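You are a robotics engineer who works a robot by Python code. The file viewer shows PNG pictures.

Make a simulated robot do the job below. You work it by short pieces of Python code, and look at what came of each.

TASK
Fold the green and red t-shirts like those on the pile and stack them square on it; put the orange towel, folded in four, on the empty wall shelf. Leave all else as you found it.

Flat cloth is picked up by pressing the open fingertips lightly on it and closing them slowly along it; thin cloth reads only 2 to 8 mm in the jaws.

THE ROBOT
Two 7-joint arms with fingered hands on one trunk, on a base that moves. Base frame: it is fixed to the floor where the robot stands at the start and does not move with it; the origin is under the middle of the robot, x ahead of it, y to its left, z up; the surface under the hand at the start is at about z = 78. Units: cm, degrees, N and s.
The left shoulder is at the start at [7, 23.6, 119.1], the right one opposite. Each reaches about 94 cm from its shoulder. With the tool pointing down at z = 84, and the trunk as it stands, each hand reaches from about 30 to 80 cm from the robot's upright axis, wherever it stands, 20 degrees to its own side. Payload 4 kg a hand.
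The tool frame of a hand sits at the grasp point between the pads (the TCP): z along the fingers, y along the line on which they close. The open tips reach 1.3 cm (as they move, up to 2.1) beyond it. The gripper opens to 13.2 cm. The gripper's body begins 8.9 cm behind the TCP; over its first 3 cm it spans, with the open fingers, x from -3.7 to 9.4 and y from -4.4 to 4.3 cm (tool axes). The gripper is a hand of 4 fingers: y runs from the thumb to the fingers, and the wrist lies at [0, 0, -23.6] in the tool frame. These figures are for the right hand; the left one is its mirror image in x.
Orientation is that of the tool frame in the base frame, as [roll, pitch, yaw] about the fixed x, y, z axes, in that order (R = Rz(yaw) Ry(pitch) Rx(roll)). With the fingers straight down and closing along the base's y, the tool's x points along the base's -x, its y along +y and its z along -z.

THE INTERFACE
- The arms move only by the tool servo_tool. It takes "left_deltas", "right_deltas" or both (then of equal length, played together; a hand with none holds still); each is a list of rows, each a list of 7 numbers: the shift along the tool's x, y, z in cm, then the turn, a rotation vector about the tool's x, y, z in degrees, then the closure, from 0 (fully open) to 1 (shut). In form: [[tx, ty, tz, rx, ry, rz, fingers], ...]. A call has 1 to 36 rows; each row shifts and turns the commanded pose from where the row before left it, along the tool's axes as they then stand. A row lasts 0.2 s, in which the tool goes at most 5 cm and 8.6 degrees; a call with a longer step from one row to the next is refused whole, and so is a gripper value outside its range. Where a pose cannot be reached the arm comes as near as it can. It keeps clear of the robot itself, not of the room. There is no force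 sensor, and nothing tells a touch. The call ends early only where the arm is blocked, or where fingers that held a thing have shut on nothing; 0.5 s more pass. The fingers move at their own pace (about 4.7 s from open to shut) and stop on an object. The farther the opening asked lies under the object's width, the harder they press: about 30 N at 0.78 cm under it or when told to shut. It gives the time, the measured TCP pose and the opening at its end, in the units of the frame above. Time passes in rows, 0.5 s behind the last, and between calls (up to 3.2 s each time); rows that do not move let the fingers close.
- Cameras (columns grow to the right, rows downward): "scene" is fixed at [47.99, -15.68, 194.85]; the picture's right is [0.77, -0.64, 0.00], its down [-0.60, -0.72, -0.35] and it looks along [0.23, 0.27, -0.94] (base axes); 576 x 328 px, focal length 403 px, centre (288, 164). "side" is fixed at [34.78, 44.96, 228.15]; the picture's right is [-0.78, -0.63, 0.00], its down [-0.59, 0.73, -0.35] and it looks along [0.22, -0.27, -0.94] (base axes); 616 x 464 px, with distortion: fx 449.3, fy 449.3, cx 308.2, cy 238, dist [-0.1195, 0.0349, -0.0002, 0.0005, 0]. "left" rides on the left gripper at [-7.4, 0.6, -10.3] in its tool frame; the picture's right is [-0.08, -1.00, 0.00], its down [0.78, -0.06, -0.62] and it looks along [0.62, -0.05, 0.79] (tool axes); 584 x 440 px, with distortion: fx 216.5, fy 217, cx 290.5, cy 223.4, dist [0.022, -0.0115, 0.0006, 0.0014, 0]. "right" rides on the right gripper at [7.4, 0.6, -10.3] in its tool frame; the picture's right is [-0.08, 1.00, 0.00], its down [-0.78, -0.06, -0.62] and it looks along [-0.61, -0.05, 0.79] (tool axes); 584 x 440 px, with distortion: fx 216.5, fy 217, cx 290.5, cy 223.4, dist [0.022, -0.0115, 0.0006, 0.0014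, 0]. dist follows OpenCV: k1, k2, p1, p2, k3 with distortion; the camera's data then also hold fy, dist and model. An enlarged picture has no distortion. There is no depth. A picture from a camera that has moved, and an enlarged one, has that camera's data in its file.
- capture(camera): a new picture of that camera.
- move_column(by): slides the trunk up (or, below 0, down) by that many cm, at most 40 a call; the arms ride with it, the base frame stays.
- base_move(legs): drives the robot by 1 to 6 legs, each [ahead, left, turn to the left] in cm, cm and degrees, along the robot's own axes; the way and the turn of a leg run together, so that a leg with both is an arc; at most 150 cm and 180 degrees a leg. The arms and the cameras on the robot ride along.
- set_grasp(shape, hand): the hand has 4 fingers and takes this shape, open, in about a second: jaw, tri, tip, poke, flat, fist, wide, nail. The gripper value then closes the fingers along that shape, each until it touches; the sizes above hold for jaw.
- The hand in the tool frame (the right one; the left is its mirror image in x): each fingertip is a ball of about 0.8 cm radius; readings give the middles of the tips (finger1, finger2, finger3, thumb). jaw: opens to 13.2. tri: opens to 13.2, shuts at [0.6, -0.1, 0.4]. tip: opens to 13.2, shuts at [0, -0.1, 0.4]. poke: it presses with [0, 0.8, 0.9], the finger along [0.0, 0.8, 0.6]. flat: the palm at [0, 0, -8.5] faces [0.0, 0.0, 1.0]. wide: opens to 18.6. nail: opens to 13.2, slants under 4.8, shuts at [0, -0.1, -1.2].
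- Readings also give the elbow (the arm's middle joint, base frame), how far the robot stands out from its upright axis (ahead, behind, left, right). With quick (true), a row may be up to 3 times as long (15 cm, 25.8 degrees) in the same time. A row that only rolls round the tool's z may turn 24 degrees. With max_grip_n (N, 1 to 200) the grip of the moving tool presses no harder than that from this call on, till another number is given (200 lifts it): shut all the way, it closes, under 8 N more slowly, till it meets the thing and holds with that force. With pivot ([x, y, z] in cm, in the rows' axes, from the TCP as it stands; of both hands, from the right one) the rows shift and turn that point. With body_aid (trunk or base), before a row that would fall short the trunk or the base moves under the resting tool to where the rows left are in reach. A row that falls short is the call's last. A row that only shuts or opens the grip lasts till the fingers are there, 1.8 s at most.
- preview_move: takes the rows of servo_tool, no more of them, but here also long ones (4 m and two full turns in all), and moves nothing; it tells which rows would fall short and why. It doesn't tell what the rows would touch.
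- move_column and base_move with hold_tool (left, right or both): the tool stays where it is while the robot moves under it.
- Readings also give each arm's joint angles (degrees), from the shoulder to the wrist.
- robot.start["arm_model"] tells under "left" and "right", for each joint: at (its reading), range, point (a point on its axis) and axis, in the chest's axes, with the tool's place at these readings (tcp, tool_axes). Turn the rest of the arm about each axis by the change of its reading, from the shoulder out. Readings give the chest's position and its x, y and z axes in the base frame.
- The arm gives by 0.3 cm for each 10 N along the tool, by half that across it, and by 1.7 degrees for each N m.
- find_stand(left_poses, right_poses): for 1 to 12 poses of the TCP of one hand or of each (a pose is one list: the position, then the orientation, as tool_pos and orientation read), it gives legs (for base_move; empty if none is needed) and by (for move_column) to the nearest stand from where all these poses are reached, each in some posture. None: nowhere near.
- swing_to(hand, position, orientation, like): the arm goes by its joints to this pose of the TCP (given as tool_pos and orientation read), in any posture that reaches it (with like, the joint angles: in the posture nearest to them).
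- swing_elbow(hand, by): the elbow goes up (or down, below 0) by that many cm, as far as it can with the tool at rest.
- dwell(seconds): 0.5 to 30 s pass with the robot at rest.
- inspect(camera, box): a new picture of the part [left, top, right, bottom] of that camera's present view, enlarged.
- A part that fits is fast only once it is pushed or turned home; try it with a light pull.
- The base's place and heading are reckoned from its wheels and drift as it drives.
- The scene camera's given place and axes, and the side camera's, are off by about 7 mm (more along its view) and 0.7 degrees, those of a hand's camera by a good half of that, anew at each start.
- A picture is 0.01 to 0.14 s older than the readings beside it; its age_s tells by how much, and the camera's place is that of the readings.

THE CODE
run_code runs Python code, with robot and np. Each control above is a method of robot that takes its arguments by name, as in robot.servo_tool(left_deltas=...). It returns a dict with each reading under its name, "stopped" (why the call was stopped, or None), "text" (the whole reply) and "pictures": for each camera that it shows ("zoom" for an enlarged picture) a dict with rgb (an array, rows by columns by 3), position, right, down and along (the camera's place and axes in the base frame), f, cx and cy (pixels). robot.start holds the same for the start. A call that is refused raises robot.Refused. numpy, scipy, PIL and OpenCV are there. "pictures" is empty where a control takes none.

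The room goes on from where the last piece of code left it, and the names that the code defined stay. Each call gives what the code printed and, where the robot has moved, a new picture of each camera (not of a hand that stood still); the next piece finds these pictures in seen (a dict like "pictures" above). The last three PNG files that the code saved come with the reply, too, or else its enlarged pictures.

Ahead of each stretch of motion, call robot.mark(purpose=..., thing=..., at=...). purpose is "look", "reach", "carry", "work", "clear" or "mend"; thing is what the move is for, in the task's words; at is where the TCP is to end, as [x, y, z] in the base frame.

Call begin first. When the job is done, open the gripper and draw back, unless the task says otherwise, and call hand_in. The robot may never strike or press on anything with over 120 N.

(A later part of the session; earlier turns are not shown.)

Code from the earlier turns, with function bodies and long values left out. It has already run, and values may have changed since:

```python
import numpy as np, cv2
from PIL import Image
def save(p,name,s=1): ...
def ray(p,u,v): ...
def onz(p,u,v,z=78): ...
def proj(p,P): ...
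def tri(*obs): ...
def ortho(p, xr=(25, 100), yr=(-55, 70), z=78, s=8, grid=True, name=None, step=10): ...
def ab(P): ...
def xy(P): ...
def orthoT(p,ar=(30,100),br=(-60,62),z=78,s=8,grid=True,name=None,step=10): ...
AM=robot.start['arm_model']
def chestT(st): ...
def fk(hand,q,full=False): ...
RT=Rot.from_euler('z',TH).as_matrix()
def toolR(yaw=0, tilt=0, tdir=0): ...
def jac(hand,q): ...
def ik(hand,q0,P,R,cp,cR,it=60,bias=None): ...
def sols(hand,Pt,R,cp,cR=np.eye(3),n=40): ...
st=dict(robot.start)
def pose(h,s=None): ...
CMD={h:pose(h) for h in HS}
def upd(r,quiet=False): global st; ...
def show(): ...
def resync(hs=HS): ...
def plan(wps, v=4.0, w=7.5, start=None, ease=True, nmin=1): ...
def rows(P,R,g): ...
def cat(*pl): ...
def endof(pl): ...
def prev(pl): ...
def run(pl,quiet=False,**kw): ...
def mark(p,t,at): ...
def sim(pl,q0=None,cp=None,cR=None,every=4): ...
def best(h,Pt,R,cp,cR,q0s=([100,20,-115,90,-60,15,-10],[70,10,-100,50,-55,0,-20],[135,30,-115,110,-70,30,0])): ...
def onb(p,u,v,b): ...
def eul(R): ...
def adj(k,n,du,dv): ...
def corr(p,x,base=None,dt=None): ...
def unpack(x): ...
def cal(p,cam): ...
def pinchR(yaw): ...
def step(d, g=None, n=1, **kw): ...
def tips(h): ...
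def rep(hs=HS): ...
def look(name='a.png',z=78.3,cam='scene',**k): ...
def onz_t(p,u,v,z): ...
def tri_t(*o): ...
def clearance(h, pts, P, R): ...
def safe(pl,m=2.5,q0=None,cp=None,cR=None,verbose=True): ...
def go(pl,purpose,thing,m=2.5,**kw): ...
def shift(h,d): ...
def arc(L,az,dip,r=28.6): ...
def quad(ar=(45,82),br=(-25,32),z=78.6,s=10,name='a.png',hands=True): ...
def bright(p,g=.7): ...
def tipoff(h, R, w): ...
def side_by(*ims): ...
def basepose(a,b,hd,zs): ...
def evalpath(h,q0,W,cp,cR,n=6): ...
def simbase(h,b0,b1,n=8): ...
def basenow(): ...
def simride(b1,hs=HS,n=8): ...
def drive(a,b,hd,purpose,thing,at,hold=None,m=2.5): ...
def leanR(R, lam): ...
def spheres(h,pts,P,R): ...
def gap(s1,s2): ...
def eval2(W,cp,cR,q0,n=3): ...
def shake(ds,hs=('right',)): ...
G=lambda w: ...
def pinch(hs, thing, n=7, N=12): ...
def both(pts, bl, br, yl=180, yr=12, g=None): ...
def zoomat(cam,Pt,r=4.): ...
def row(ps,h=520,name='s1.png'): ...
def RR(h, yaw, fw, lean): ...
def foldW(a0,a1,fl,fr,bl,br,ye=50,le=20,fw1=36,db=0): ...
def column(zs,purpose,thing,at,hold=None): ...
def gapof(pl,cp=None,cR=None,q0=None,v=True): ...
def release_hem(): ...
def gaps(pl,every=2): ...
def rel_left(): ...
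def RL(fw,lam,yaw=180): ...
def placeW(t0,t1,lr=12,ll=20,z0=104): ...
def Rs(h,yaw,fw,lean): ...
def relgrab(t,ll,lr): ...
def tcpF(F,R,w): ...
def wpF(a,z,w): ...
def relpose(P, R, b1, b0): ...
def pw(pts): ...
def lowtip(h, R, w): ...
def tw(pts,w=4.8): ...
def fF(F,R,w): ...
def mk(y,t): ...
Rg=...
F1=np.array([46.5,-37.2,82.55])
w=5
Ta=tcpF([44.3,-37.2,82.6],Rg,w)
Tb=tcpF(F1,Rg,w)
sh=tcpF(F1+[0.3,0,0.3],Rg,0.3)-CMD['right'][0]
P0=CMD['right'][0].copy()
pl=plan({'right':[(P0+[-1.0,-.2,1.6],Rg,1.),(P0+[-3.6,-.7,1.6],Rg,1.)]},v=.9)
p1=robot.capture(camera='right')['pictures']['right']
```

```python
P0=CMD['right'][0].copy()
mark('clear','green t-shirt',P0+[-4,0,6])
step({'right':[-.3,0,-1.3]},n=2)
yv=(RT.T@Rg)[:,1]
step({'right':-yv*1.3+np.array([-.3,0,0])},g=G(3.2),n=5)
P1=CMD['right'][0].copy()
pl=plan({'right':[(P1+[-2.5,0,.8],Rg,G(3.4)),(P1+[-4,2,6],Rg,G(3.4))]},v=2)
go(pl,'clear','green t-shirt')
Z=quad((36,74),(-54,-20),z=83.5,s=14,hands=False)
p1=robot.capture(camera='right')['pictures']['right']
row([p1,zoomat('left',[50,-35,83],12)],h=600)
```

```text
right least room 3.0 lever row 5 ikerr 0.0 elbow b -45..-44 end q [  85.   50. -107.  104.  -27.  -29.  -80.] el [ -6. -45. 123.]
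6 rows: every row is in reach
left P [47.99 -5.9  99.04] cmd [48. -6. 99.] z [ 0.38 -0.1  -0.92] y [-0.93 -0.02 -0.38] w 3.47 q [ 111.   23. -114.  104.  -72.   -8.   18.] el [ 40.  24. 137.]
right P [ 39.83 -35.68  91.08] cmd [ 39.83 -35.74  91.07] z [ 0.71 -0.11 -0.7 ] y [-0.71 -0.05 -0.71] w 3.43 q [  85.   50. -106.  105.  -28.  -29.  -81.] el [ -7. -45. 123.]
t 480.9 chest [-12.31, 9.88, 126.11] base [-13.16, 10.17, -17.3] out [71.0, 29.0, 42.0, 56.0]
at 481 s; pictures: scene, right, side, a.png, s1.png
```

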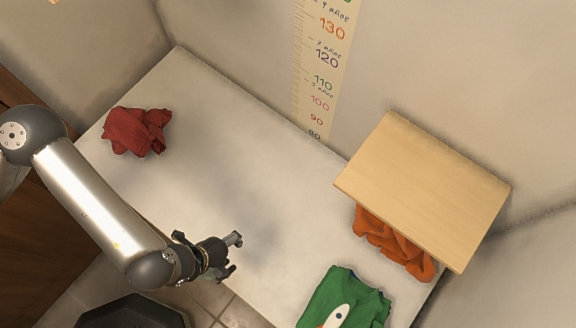

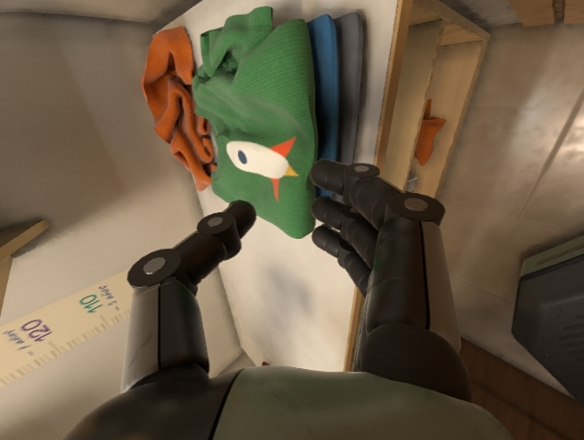

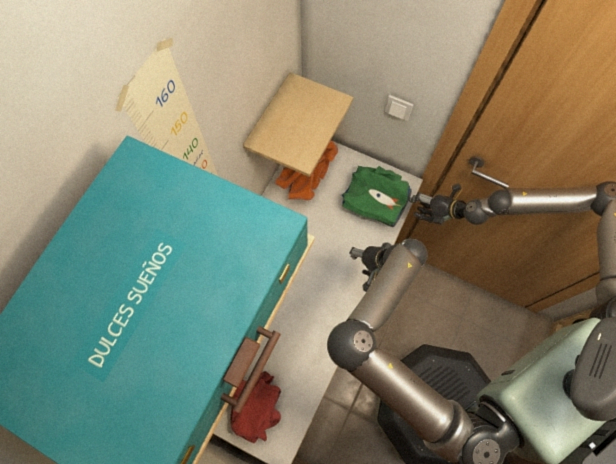

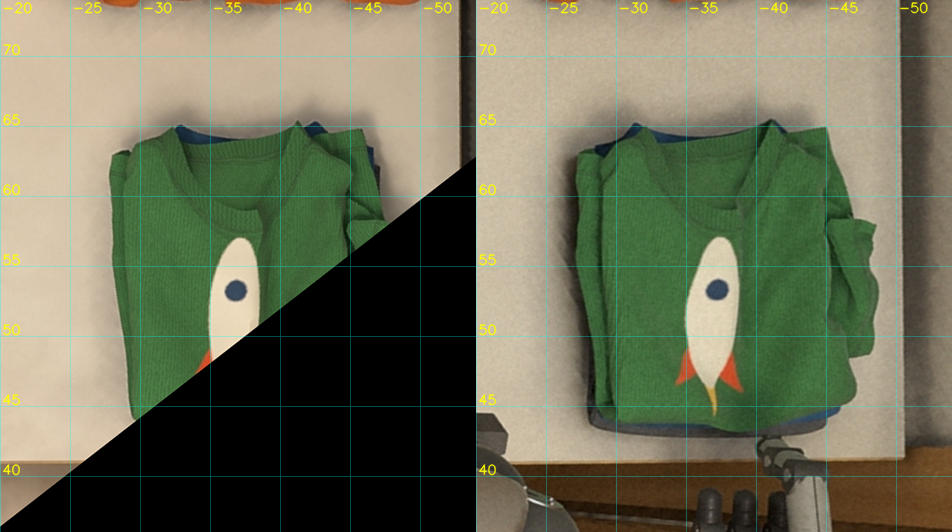

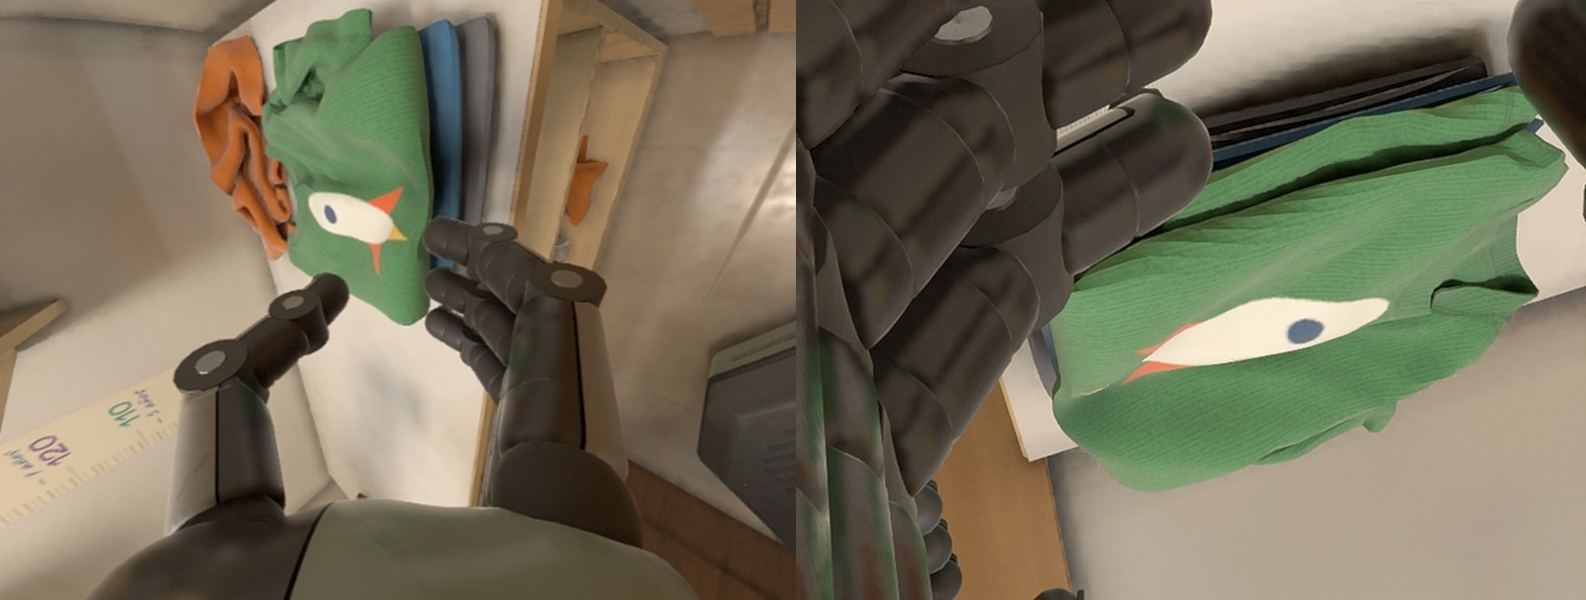

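```python
zs=zoomat('side',[54,-40,84],15);zr=zoomat('right',[54,-42,84],11);zc=zoomat('scene',[58,-40,84],12)
for z in (zs,zr,zc): print(z['rgb'].shape)
save(zs['rgb'],'s1.png');save(zr['rgb'],'s2.png');save(zc['rgb'],'s3.png')
```

```text
(462, 616, 3)
(443, 584, 3)
(328, 576, 3)
at 481 s; pictures: s1.png, s2.png, s3.png
```

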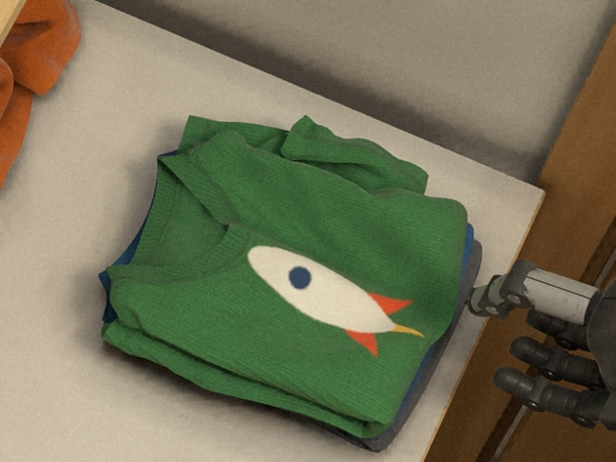

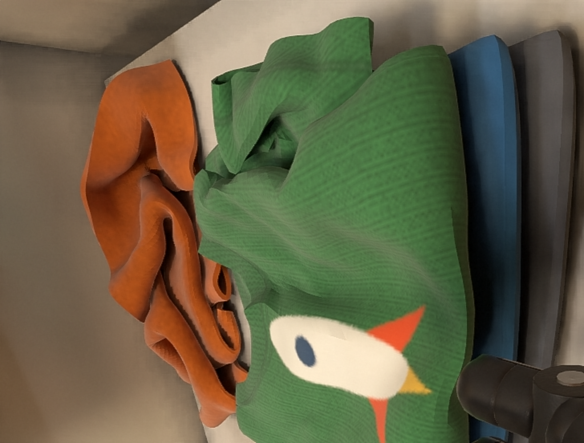

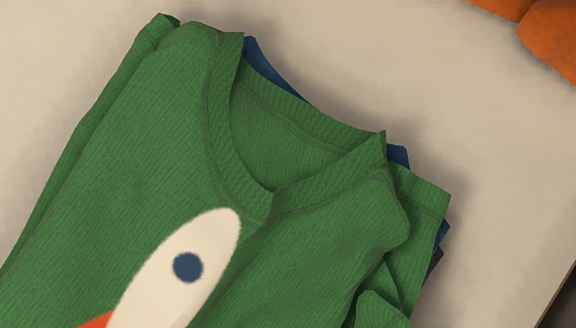

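```python
print('cuff near',tri_t((zs,428,174),(zr,370,19)))
print('cuff far',tri_t((zs,305,117),(zr,213,82)))
print('blue corner',tri_t((zs,472,226),(zr,497,37)))
print('grey corner',tri_t((zs,481,243),(zr,557,32)))
print('green corner',tri_t((zs,464,205),(zr,443,46)))
print('porthole',tri_t((zs,300,278),(zr,305,351),(zc,188,268)))
```

```text
cuff near (array([ 48.64, -47.83,  83.55]), [0.3, 0.3])
cuff far (array([ 57.63, -47.19,  85.07]), [0.28, 0.28])
blue corner (array([ 44.53, -46.79,  81.67]), [0.16, 0.16])
grey corner (array([ 43.5 , -46.97,  79.77]), [0.15, 0.15])
green corner (array([ 45.52, -46.73,  83.38]), [0.42, 0.42])
porthole (array([ 52.99, -36.35,  85.19]), [0.1, 0.45, 0.43])
at 481 s; pictures: none, as the robot has not moved
```

```python
zc=zoomat('scene',[60,46,80],11);zs=zoomat('side',[58,46,80],14)
def up(p,k=2.5,gam=.6):
    im=np.array(Image.fromarray(p['rgb']).resize((int(p['rgb'].shape[1]*k),int(p['rgb'].shape[0]*k)),Image.LANCZOS)).astype(float)
    return np.clip(255*(im/255)**gam,0,255).astype(np.uint8)
save(up(zc),'s1.png');save(up(zs,2),'s2.png')
o=np.hstack([orthoT(zc,(45,76),(30,61),z=80,s=26,step=5),orthoT(zs,(45,76),(30,61),z=80,s=26,step=5)])
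save(np.clip(255*(o/255.)**.65,0,255).astype(np.uint8),'a.png')
```

```text
at 481 s; pictures: s1.png, s2.png, a.png
```

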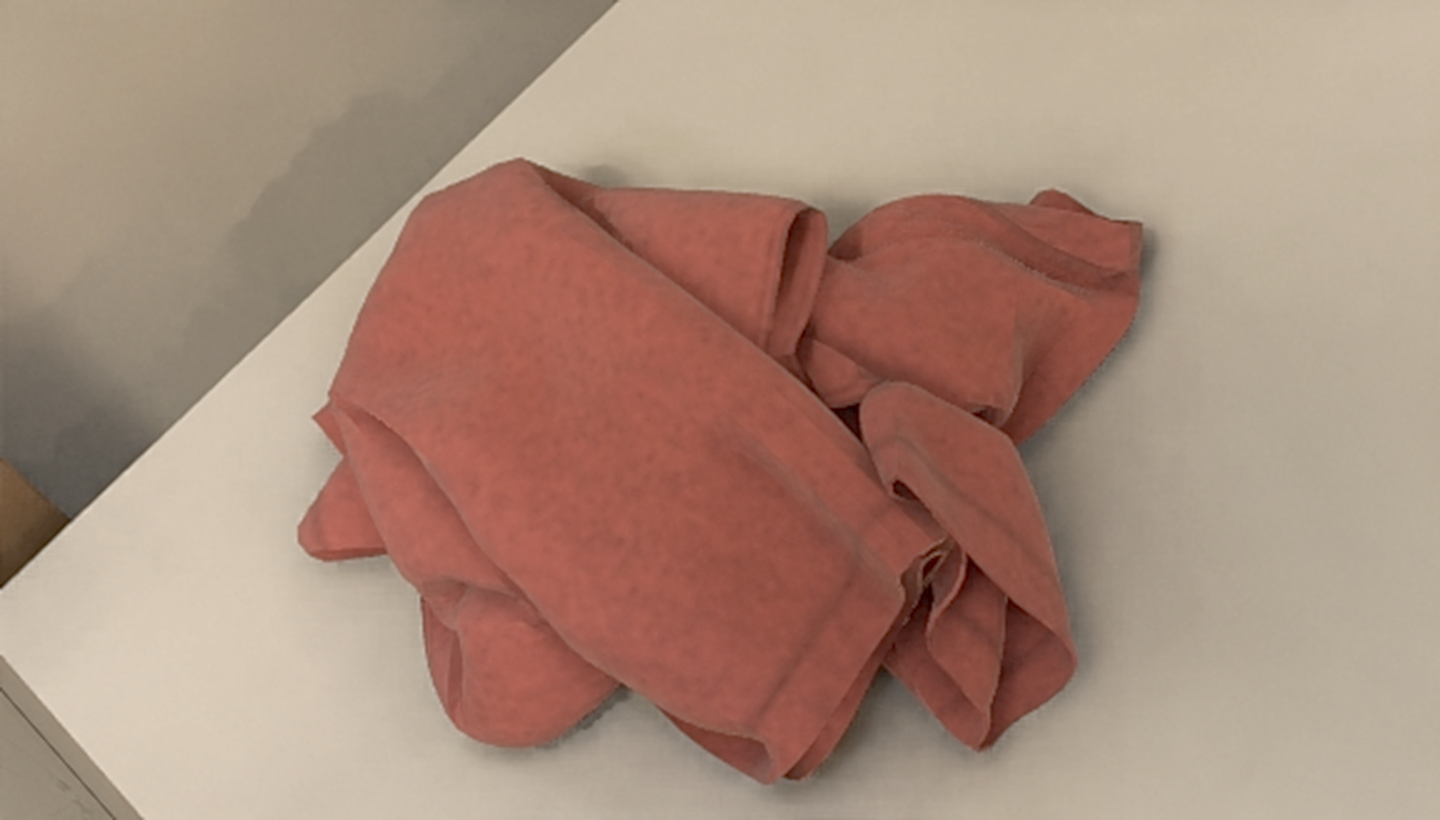

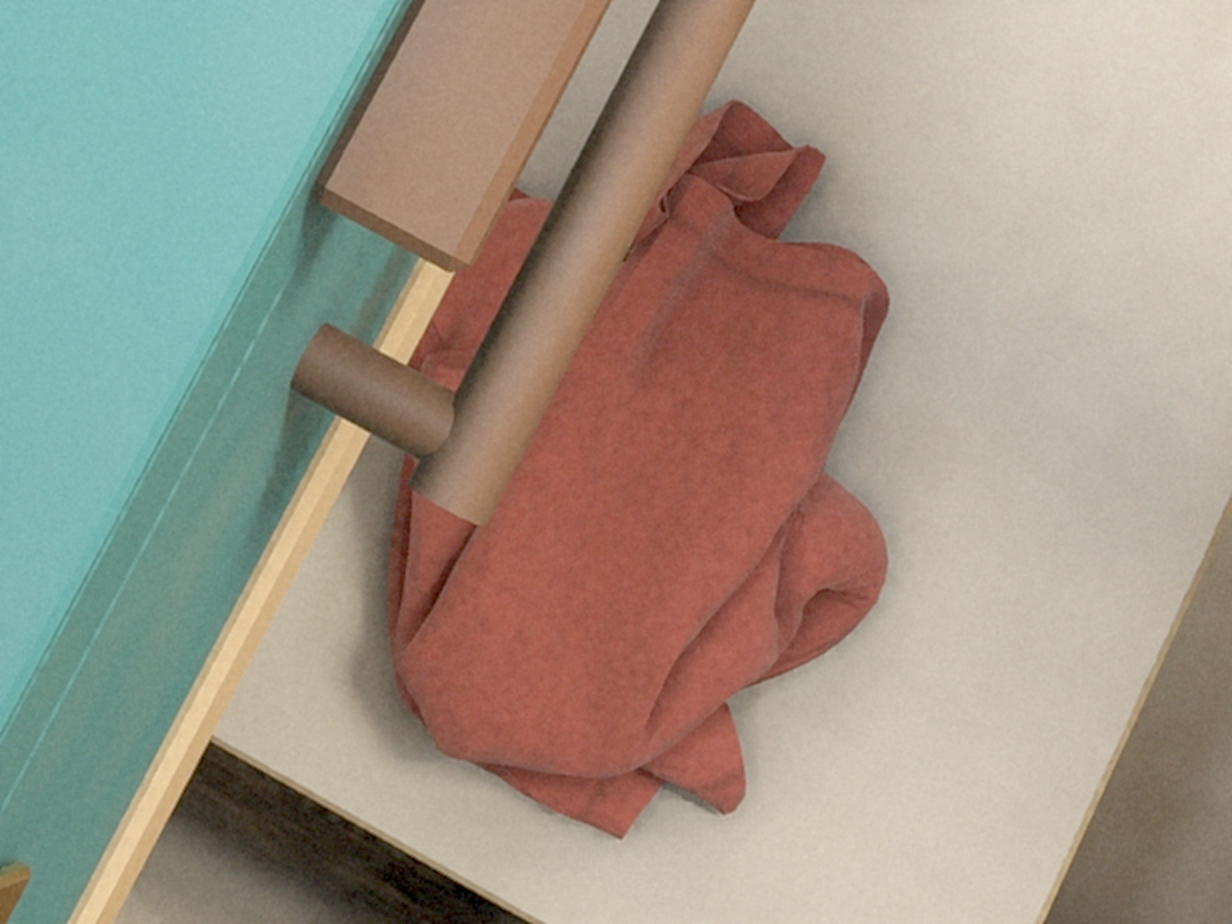

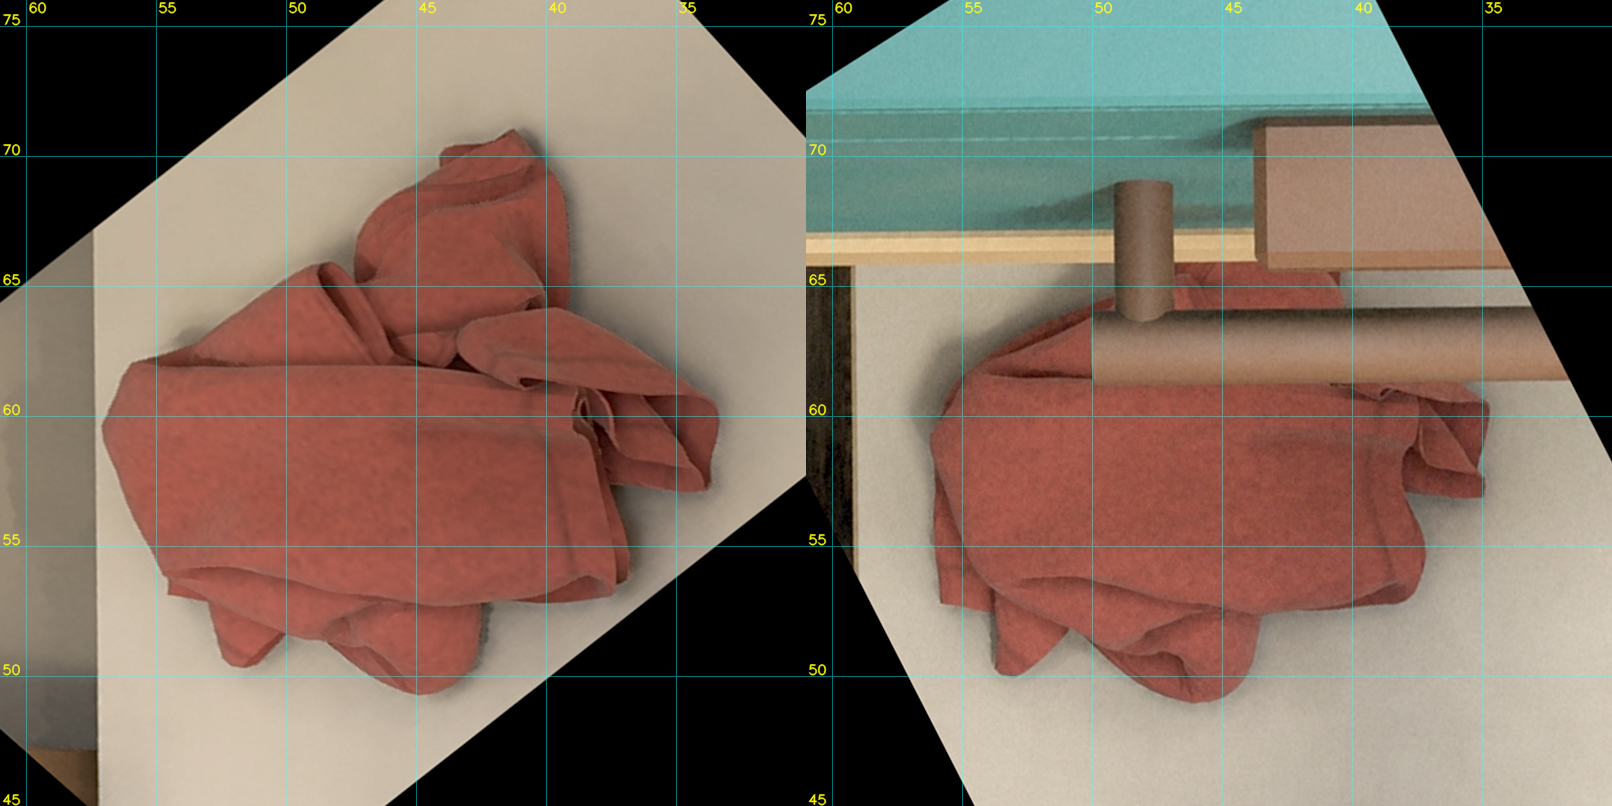

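```python
print(np.array(AM['left']['range']).tolist(),np.array(AM['right']['range']).tolist())
print(basenow())
```

```text
[[-66.0, 170.0], [-23.0, 147.0], [-147.0, 147.0], [2.0, 144.0], [-84.0, 84.0], [-115.0, 115.0], [-172.0, 172.0]] [[-66.0, 170.0], [-23.0, 147.0], [-147.0, 147.0], [2.0, 144.0], [-84.0, 84.0], [-115.0, 115.0], [-172.0, 172.0]]
[-10.78  12.67 -29.2  126.11]
at 481 s; pictures: none, as the robot has not moved
```

```python
b0=basenow()
for b1 in ([-3,8,5,126.1],[-3,6,10,126.1],[-6,6,5,126.1],[0,5,10,126.1]):
    cp,cR=basepose(*b1);print(b1)
    for yaw,tl,td in ((270,2,270),(270,20,90),(270,35,90),(225,20,45),(180,2,180)):
        W=[((54,28,96),toolR(yaw,tl,td)),((56,38,82),toolR(yaw,tl,td))]
        q0=np.array(st['left_joint angles'],float)
        P,R,pts,_=fk('left',q0,True)
        W=[(ab(cR@P+cp),cR@R)]+W
        w,em,jm,q,el,e0,e1=evalpath('left',q0,W,cp,cR)
        print('  L',yaw,tl,'room %.1f %s'%w,'err %.1f jm %.0f'%(em,jm),q.round(0),el.round(0))
```

```text
[-3, 8, 5, 126.1]
  L 270 2 room 6.4 knob1 err 0.0 jm 7 [  89.   30. -116.   70.  -64.   10.   37.] [ 32.  49. 125.]
  L 270 20 room 7.0 table err 0.0 jm 0 [  93.   13. -130.   68.  -70.    5.   51.] [ 36.  40. 126.]
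  L 270 35 room 6.1 table err 0.0 jm 0 [  93.   -3. -147.   61.  -71.   12.   59.] [ 37.  31. 126.]
  L 225 20 room 7.0 table err 0.0 jm 7 [  95.   27. -126.   87.  -60.  -14.   11.] [ 33.  48. 127.]
  L 180 2 room 7.5 table err 0.0 jm 14 [  95.   25. -129.   70.  -58.   18.  -47.] [ 33.  47. 127.]
[-3, 6, 10, 126.1]
  L 270 2 room 7.5 table err 0.0 jm 7 [  89.   23. -116.   62.  -64.   13.   32.] [ 31.  47. 124.]
  L 270 20 room 7.0 table err 0.0 jm 0 [  92.    7. -130.   60.  -70.    7.   45.] [ 34.  38. 125.]
  L 270 35 room 6.1 table err 0.0 jm 0 [  91.   -8. -147.   53.  -72.   13.   53.] [ 35.  30. 124.]
  L 225 20 room 7.0 table err 0.0 jm 9 [  94.   22. -126.   82.  -59.  -11.    7.] [ 31.  46. 127.]
  L 180 2 room 7.5 table err 0.0 jm 14 [  94.   17. -130.   62.  -58.   22.  -51.] [ 32.  44. 126.]
[-6, 6, 5, 126.1]
  L 270 2 room 7.5 table err 0.0 jm 7 [  88.   26. -117.   58.  -64.   15.   31.] [ 30.  45. 124.]
  L 270 20 room 7.0 table err 0.0 jm 0 [  91.   11. -131.   57.  -70.    8.   43.] [ 33.  37. 125.]
  L 270 35 room 6.1 table err 0.0 jm 0 [  89.   -4. -147.   49.  -72.   13.   50.] [ 34.  29. 123.]
  L 225 20 room 7.0 table err 0.0 jm 9 [  94.   26. -127.   79.  -58.  -10.    5.] [ 30.  46. 127.]
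  L 180 2 room 7.5 table err 0.0 jm 14 [  93.   21. -131.   58.  -58.   24.  -52.] [ 31.  43. 126.]
[0, 5, 10, 126.1]
  L 270 2 room 7.0 knob1 err 0.0 jm 7 [  90.   29. -116.   72.  -64.    9.   35.] [ 32.  49. 125.]
  L 270 20 room 7.0 table err 0.0 jm 0 [  94.   13. -129.   71.  -70.    3.   49.] [ 36.  40. 127.]
  L 270 35 room 6.1 table err 0.0 jm 0 [  94.   -4. -145.   66.  -71.    8.   59.] [ 38.  31. 126.]
  L 225 20 room 7.0 table err 0.0 jm 8 [  95.   26. -126.   89.  -59.  -15.    9.] [ 32.  48. 127.]
  L 180 2 room 7.5 table err 0.0 jm 14 [  95.   23. -129.   71.  -58.   17.  -49.] [ 33.  46. 127.]
at 481 s; pictures: none, as the robot has not moved
```

```python
b0=basenow();b1=np.array([-4,7,5,b0[3]])
PL,RLf=relpose((53,27,95),toolR(262,4,90),b1,b0);print(PL)
PR,RRf=relpose((60,-4,97),RL(30,0,200),b1,b0);print(PR)
pl=plan({'left':[(PL,RLf,G(4))],'right':[(PR,RRf,G(3.6))]},v=3,w=7.5)
gapof(pl)
r=go(pl,'reach','red t-shirt',quiet=True)
if r: drive(-4,7,5,'reach','red t-shirt',(53,27,95));show()
```

```text
[47.61 -2.83 95.  ]
[ 35.97 -32.41  97.  ]
gap between arms 19.6 row 8
left least room 19.5 highshelf row 1 ikerr 0.0 elbow b 22..23 end q [ 102.   22. -110.   85.  -79.   11.   48.] el [ 41.  23. 132.]
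right least room 3.7 lever row 1 ikerr 0.0 elbow b -45..-42 end q [  96.   35. -100.  105.  -74.  -26.  -37.] el [  2. -42. 129.]
8 rows: every row is in reach
left riding: room 13.3 leftwall tcp [52.3 26.7 95.3]
right riding: room 7.7 rightwall tcp [59.2 -4.2 97.5]
base [ -3.37   6.62   4.5  126.16]
left P [53.13 26.37 95.  ] cmd [53.13 26.37 95.  ] z [ 0.    0.07 -1.  ] y [-0.14 -0.99 -0.07] w 3.91 q [ 108.   21. -118.   88.  -72.   15.   52.] el [ 33.  43. 135.]
right P [59.96 -4.58 97.11] cmd [59.96 -4.58 97.11] z [ 0.5  -0.   -0.87] y [-0.81 -0.34 -0.47] w 3.59 q [  98.   36. -102.  107.  -73.  -25.  -36.] el [ 37. -31. 130.]
t 485.7 chest [-4.34, 5.97, 126.16] base [-4.66, 5.78, 16.4] out [66.0, 29.0, 41.0, 48.0]
at 486 s; pictures: scene, right, left, side
```

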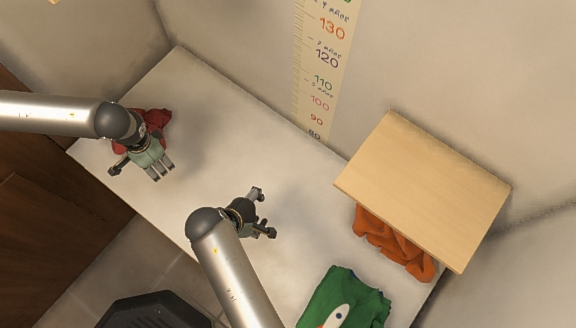

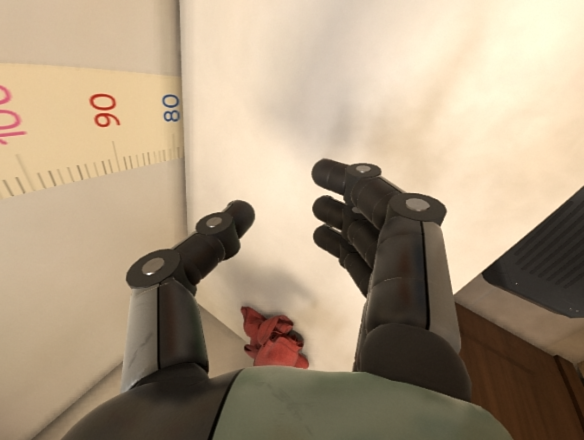

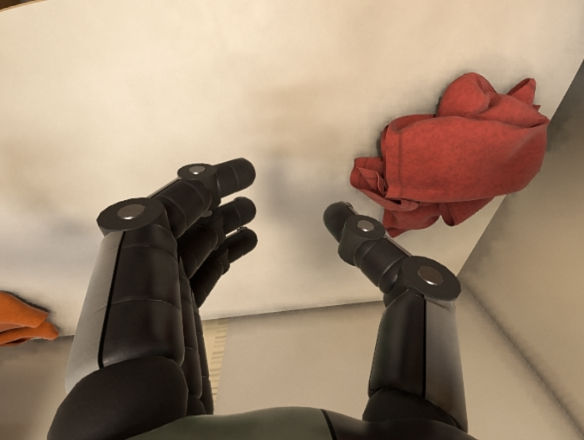

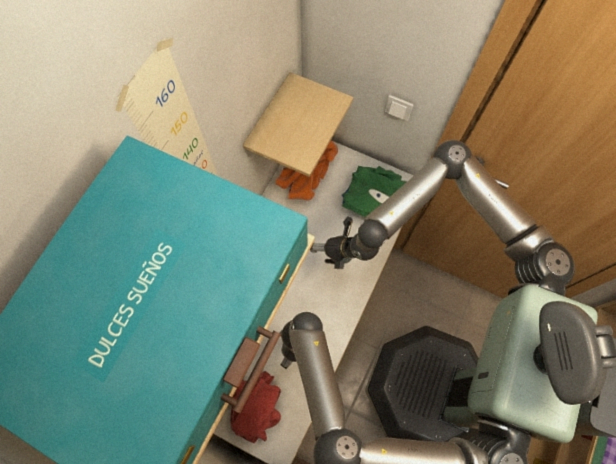

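```python
zl=zoomat('left',[57,38,81],7);zr=zoomat('right',[57,38,81],8);zl2=zoomat('left',[58,46,81],13)
def rot180(p): return {'rgb':p['rgb'][::-1,::-1]}
save(up(zl,2.2),'s1.png');save(up(zr,2.2),'s2.png');save(up(zl2,2.2),'s3.png')
```

```text
at 486 s; pictures: s1.png, s2.png, s3.png
```

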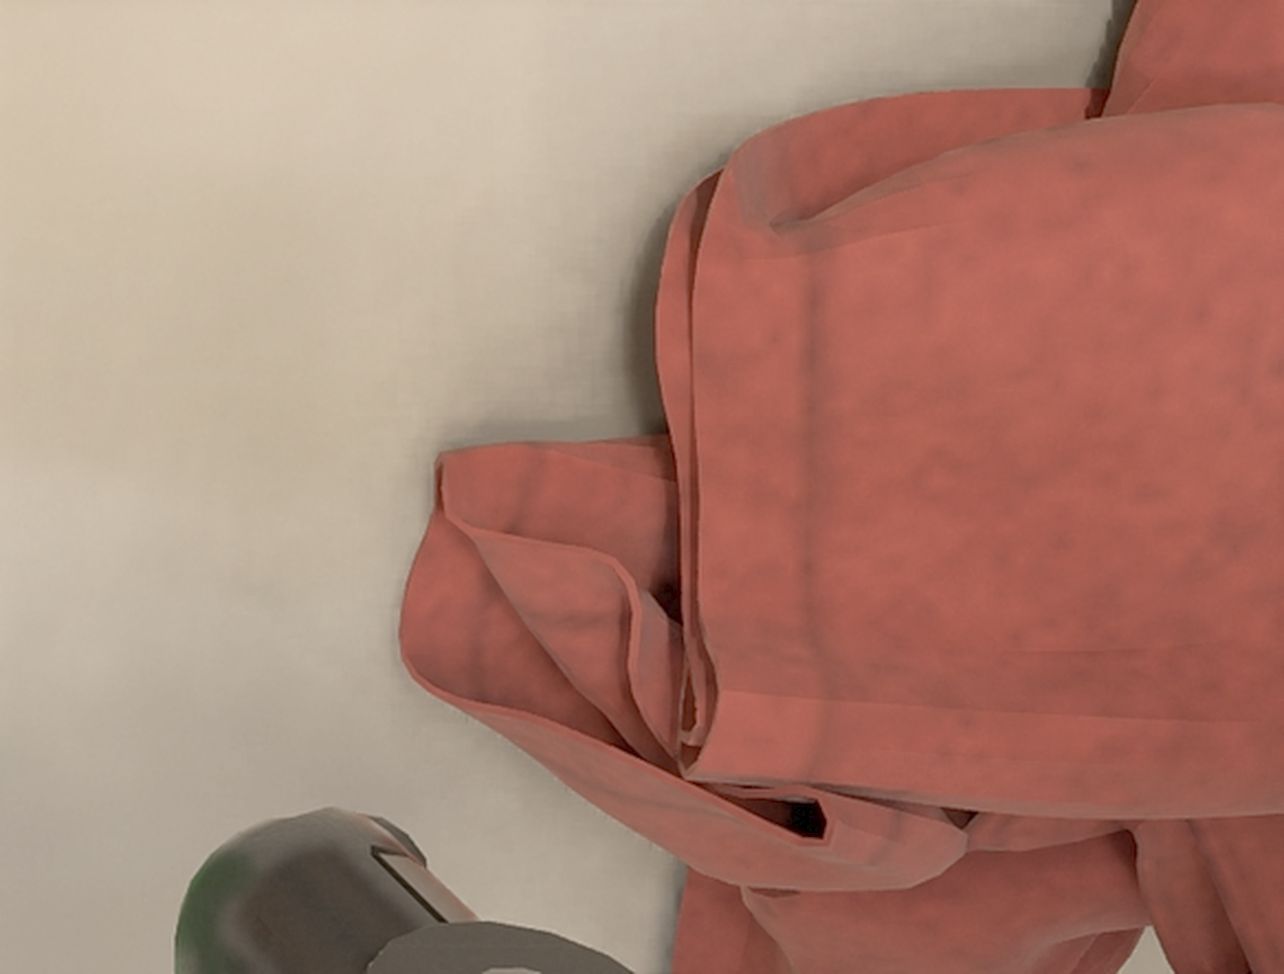

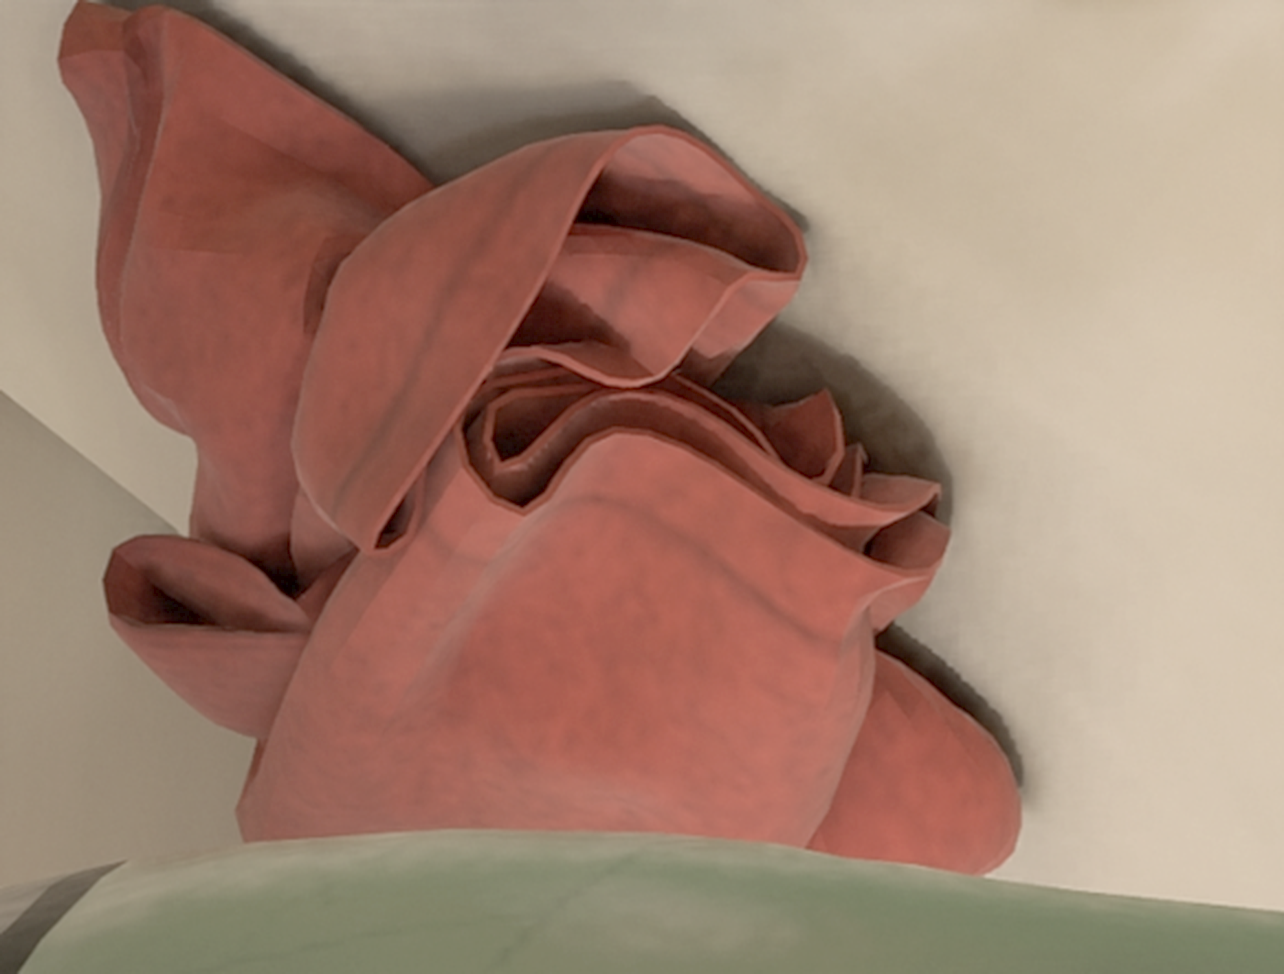

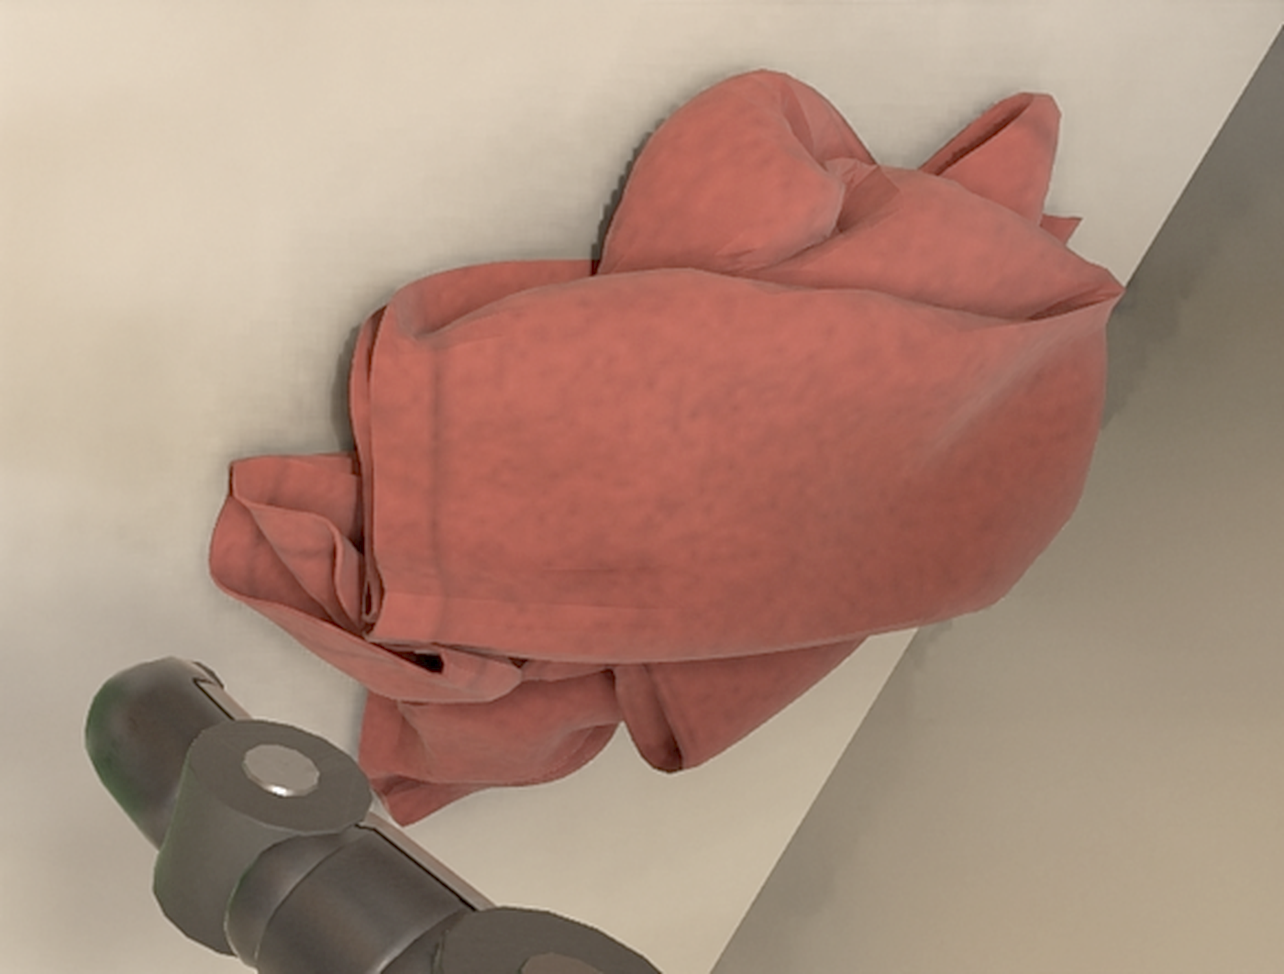

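```python
def epi(p,uvs,q,zs_,k=2.2,name='s2.png'):
    im=np.ascontiguousarray(up(q,k))
    for i,(u,v) in enumerate(uvs):
        for z in zs_:
            X=onz_t(p,u,v,z);X=np.array([X[0],X[1],z]);uv=proj(q,xy(X))*k
            cv2.circle(im,(int(uv[0]),int(uv[1])),3,(0,255,255),-1);cv2.putText(im,'%d:%g'%(i,z),(int(uv[0])+4,int(uv[1])-4),0,.45,(255,255,0),1)
        print(i,[(z,np.round(onz_t(p,u,v,z)[:2],1).tolist()) for z in zs_])
    save(im,name)
import cv2
epi(zr,[(620/2.2,434/2.2),(620/2.2,392/2.2),(828/2.2,393/2.2),(935/2.2,485/2.2),(525/2.2,510/2.2)],zl,[79,80,81,82,83,84,85])
zr2=zoomat('right',[55,38,80],4);save(up(zr2,2.2,.5),'s1.png')
```

```text
0 [(79, [58.0, 40.9]), (80, [57.9, 39.0]), (81, [57.9, 37.1]), (82, [57.8, 35.2]), (83, [57.8, 33.4]), (84, [57.7, 31.5]), (85, [57.6, 29.6])]
1 [(79, [58.3, 39.8]), (80, [58.3, 37.9]), (81, [58.2, 36.1]), (82, [58.1, 34.2]), (83, [58.0, 32.4]), (84, [58.0, 30.5]), (85, [57.9, 28.7])]
2 [(79, [55.4, 35.9]), (80, [55.4, 34.2]), (81, [55.5, 32.5]), (82, [55.5, 30.8]), (83, [55.5, 29.1]), (84, [55.5, 27.4]), (85, [55.6, 25.7])]
3 [(79, [53.2, 36.3]), (80, [53.3, 34.6]), (81, [53.5, 32.8]), (82, [53.6, 31.1]), (83, [53.7, 29.4]), (84, [53.8, 27.7]), (85, [53.9, 26.0])]
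4 [(79, [58.9, 45.1]), (80, [58.8, 43.0]), (81, [58.7, 41.0]), (82, [58.6, 39.0]), (83, [58.5, 36.9]), (84, [58.4, 34.9]), (85, [58.3, 32.9])]
at 486 s; pictures: s2.png, s1.png
```

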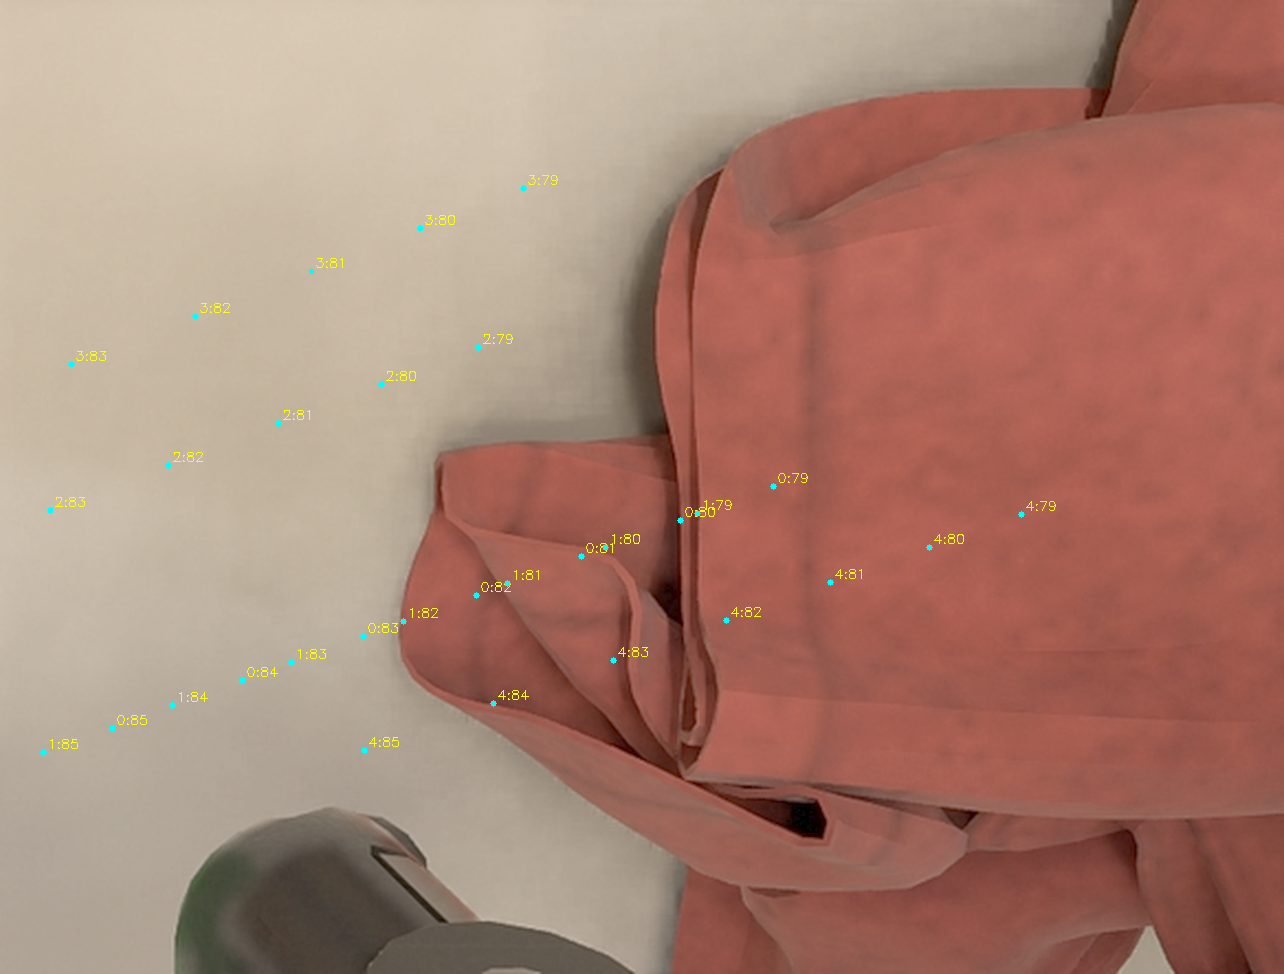

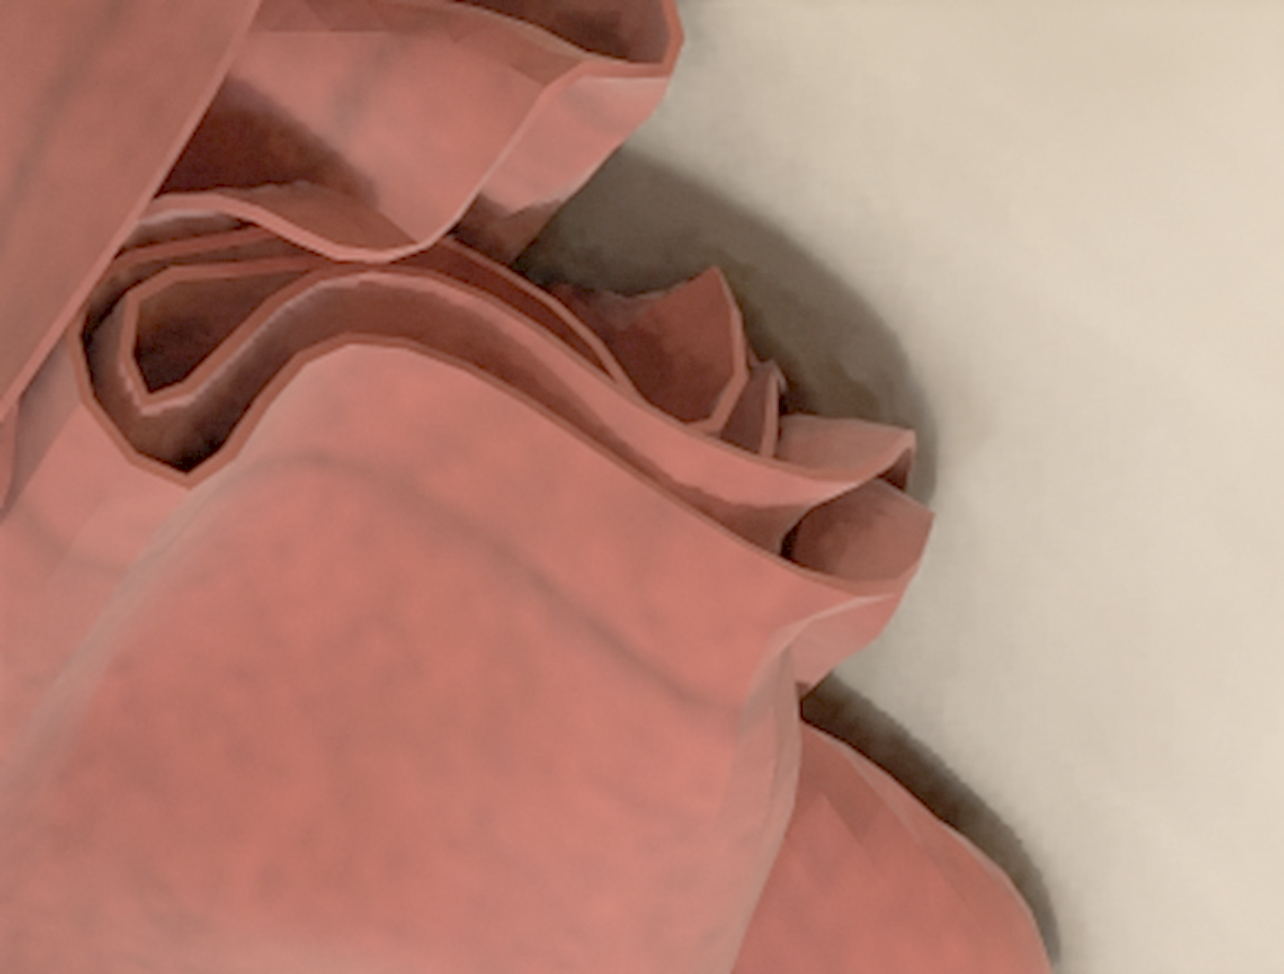

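```python
print('near fold end',tri_t((zl,728/2.2,160/2.2),(zc,772/2.5,783/2.5)))
print('dimple',tri_t((zl,775/2.2,228/2.2),(zc,762/2.5,738/2.5),(zs,866/2,298/2)))
print('far fold',tri_t((zl,690/2.2,775/2.2),(zc,945/2.5,538/2.5),(zs,688/2,175/2)))
print('cuff corner',tri_t((zl,440/2.2,457/2.2),(zc,982/2.5,750/2.5),(zs,824/2,153/2),(zr,803/2.2,275/2.2)))
o=np.hstack([orthoT(p,(47,66),(31,50),z=79.6,s=34,step=2) for p in (zl2,zc,zs)])
save(np.clip(255*(o/255.)**.65,0,255).astype(np.uint8),'a.png')
```

```text
near fold end (array([53.62, 39.77, 76.57]), [0.5, 0.5])
dimple (array([53.58, 38.34, 81.04]), [0.55, 0.51, 0.14])
far fold (array([60.36, 37.62, 83.14]), [0.63, 0.58, 0.14])
cuff corner (array([57.11, 35.07, 78.26]), [0.71, 0.53, 0.2, 0.47])
at 486 s; pictures: a.png
```

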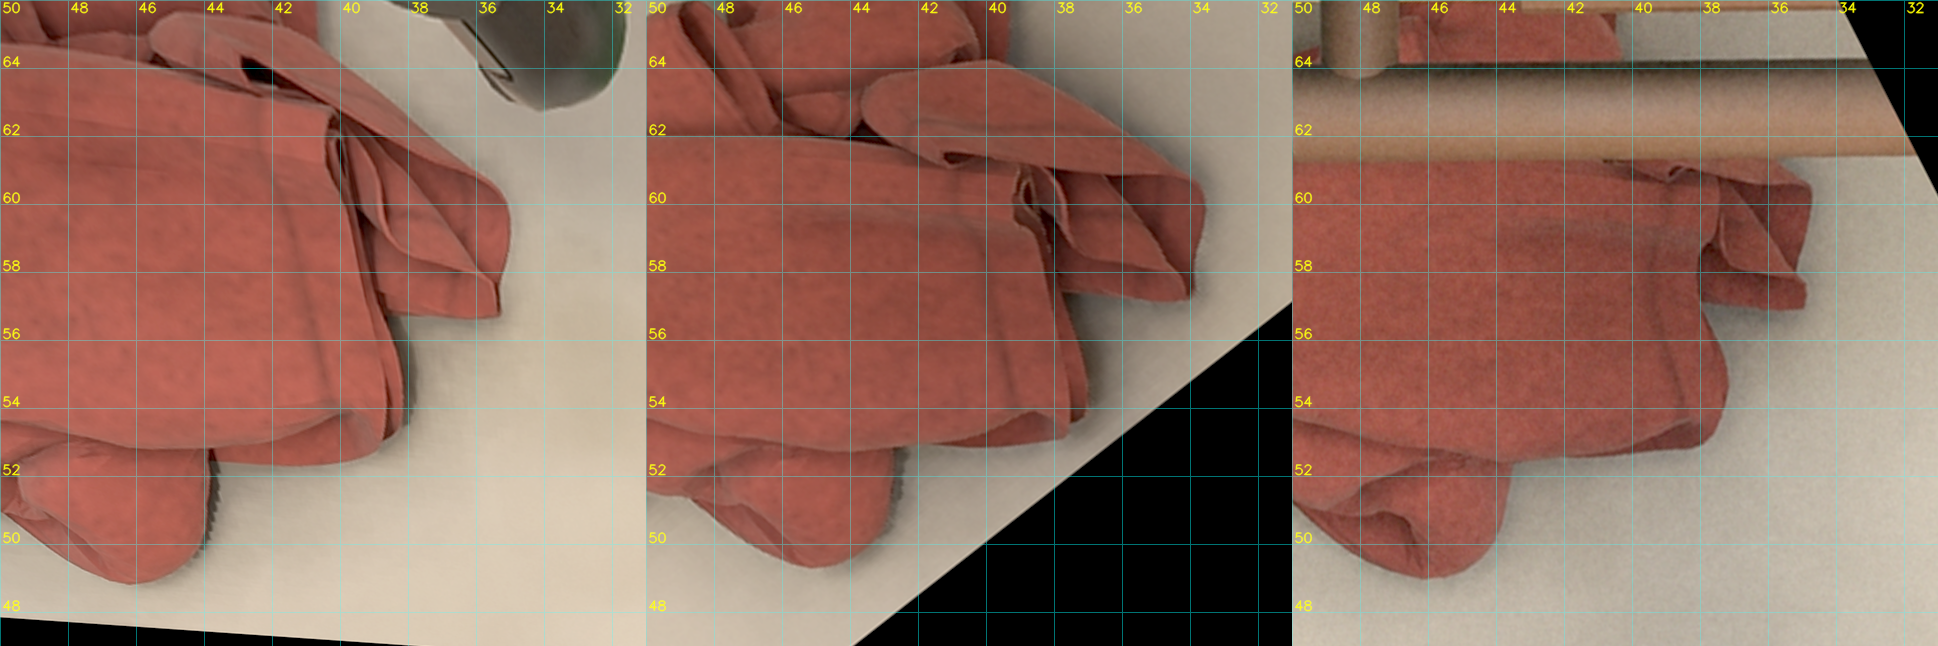

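```python
Rr=toolR(180,25,0);w=3.0
T=tcpF([51.3,40.2,79.0],Rr,w);print(T)
pl=plan({'left':[((52.5,36,89),toolR(205,18,0),G(w)),(T+[-.3,0,3],Rr,G(w)),(T,Rr,G(w))]},v=3,w=8)
go(pl,'reach','red t-shirt')
print(tips('left').round(2))
row([zoomat('left',[53,40,80],7),zoomat('right',[54,39,80],7)],h=600)
```

```text
[53.16 40.2  80.42]
left least room 0.9 leftwall row 11 ikerr 0.0 elbow b 44..56 end q [ 102.   43. -142.  102.  -28.  -19.  -43.] el [ 26.  55. 129.]
13 rows: every row is in reach
NOT RUN
[[50.46 23.99 94.33]
 [52.81 23.59 94.3 ]
 [55.01 23.4  94.26]
 [53.62 29.31 94.79]]
at 486 s; pictures: scene, side, s1.png
```

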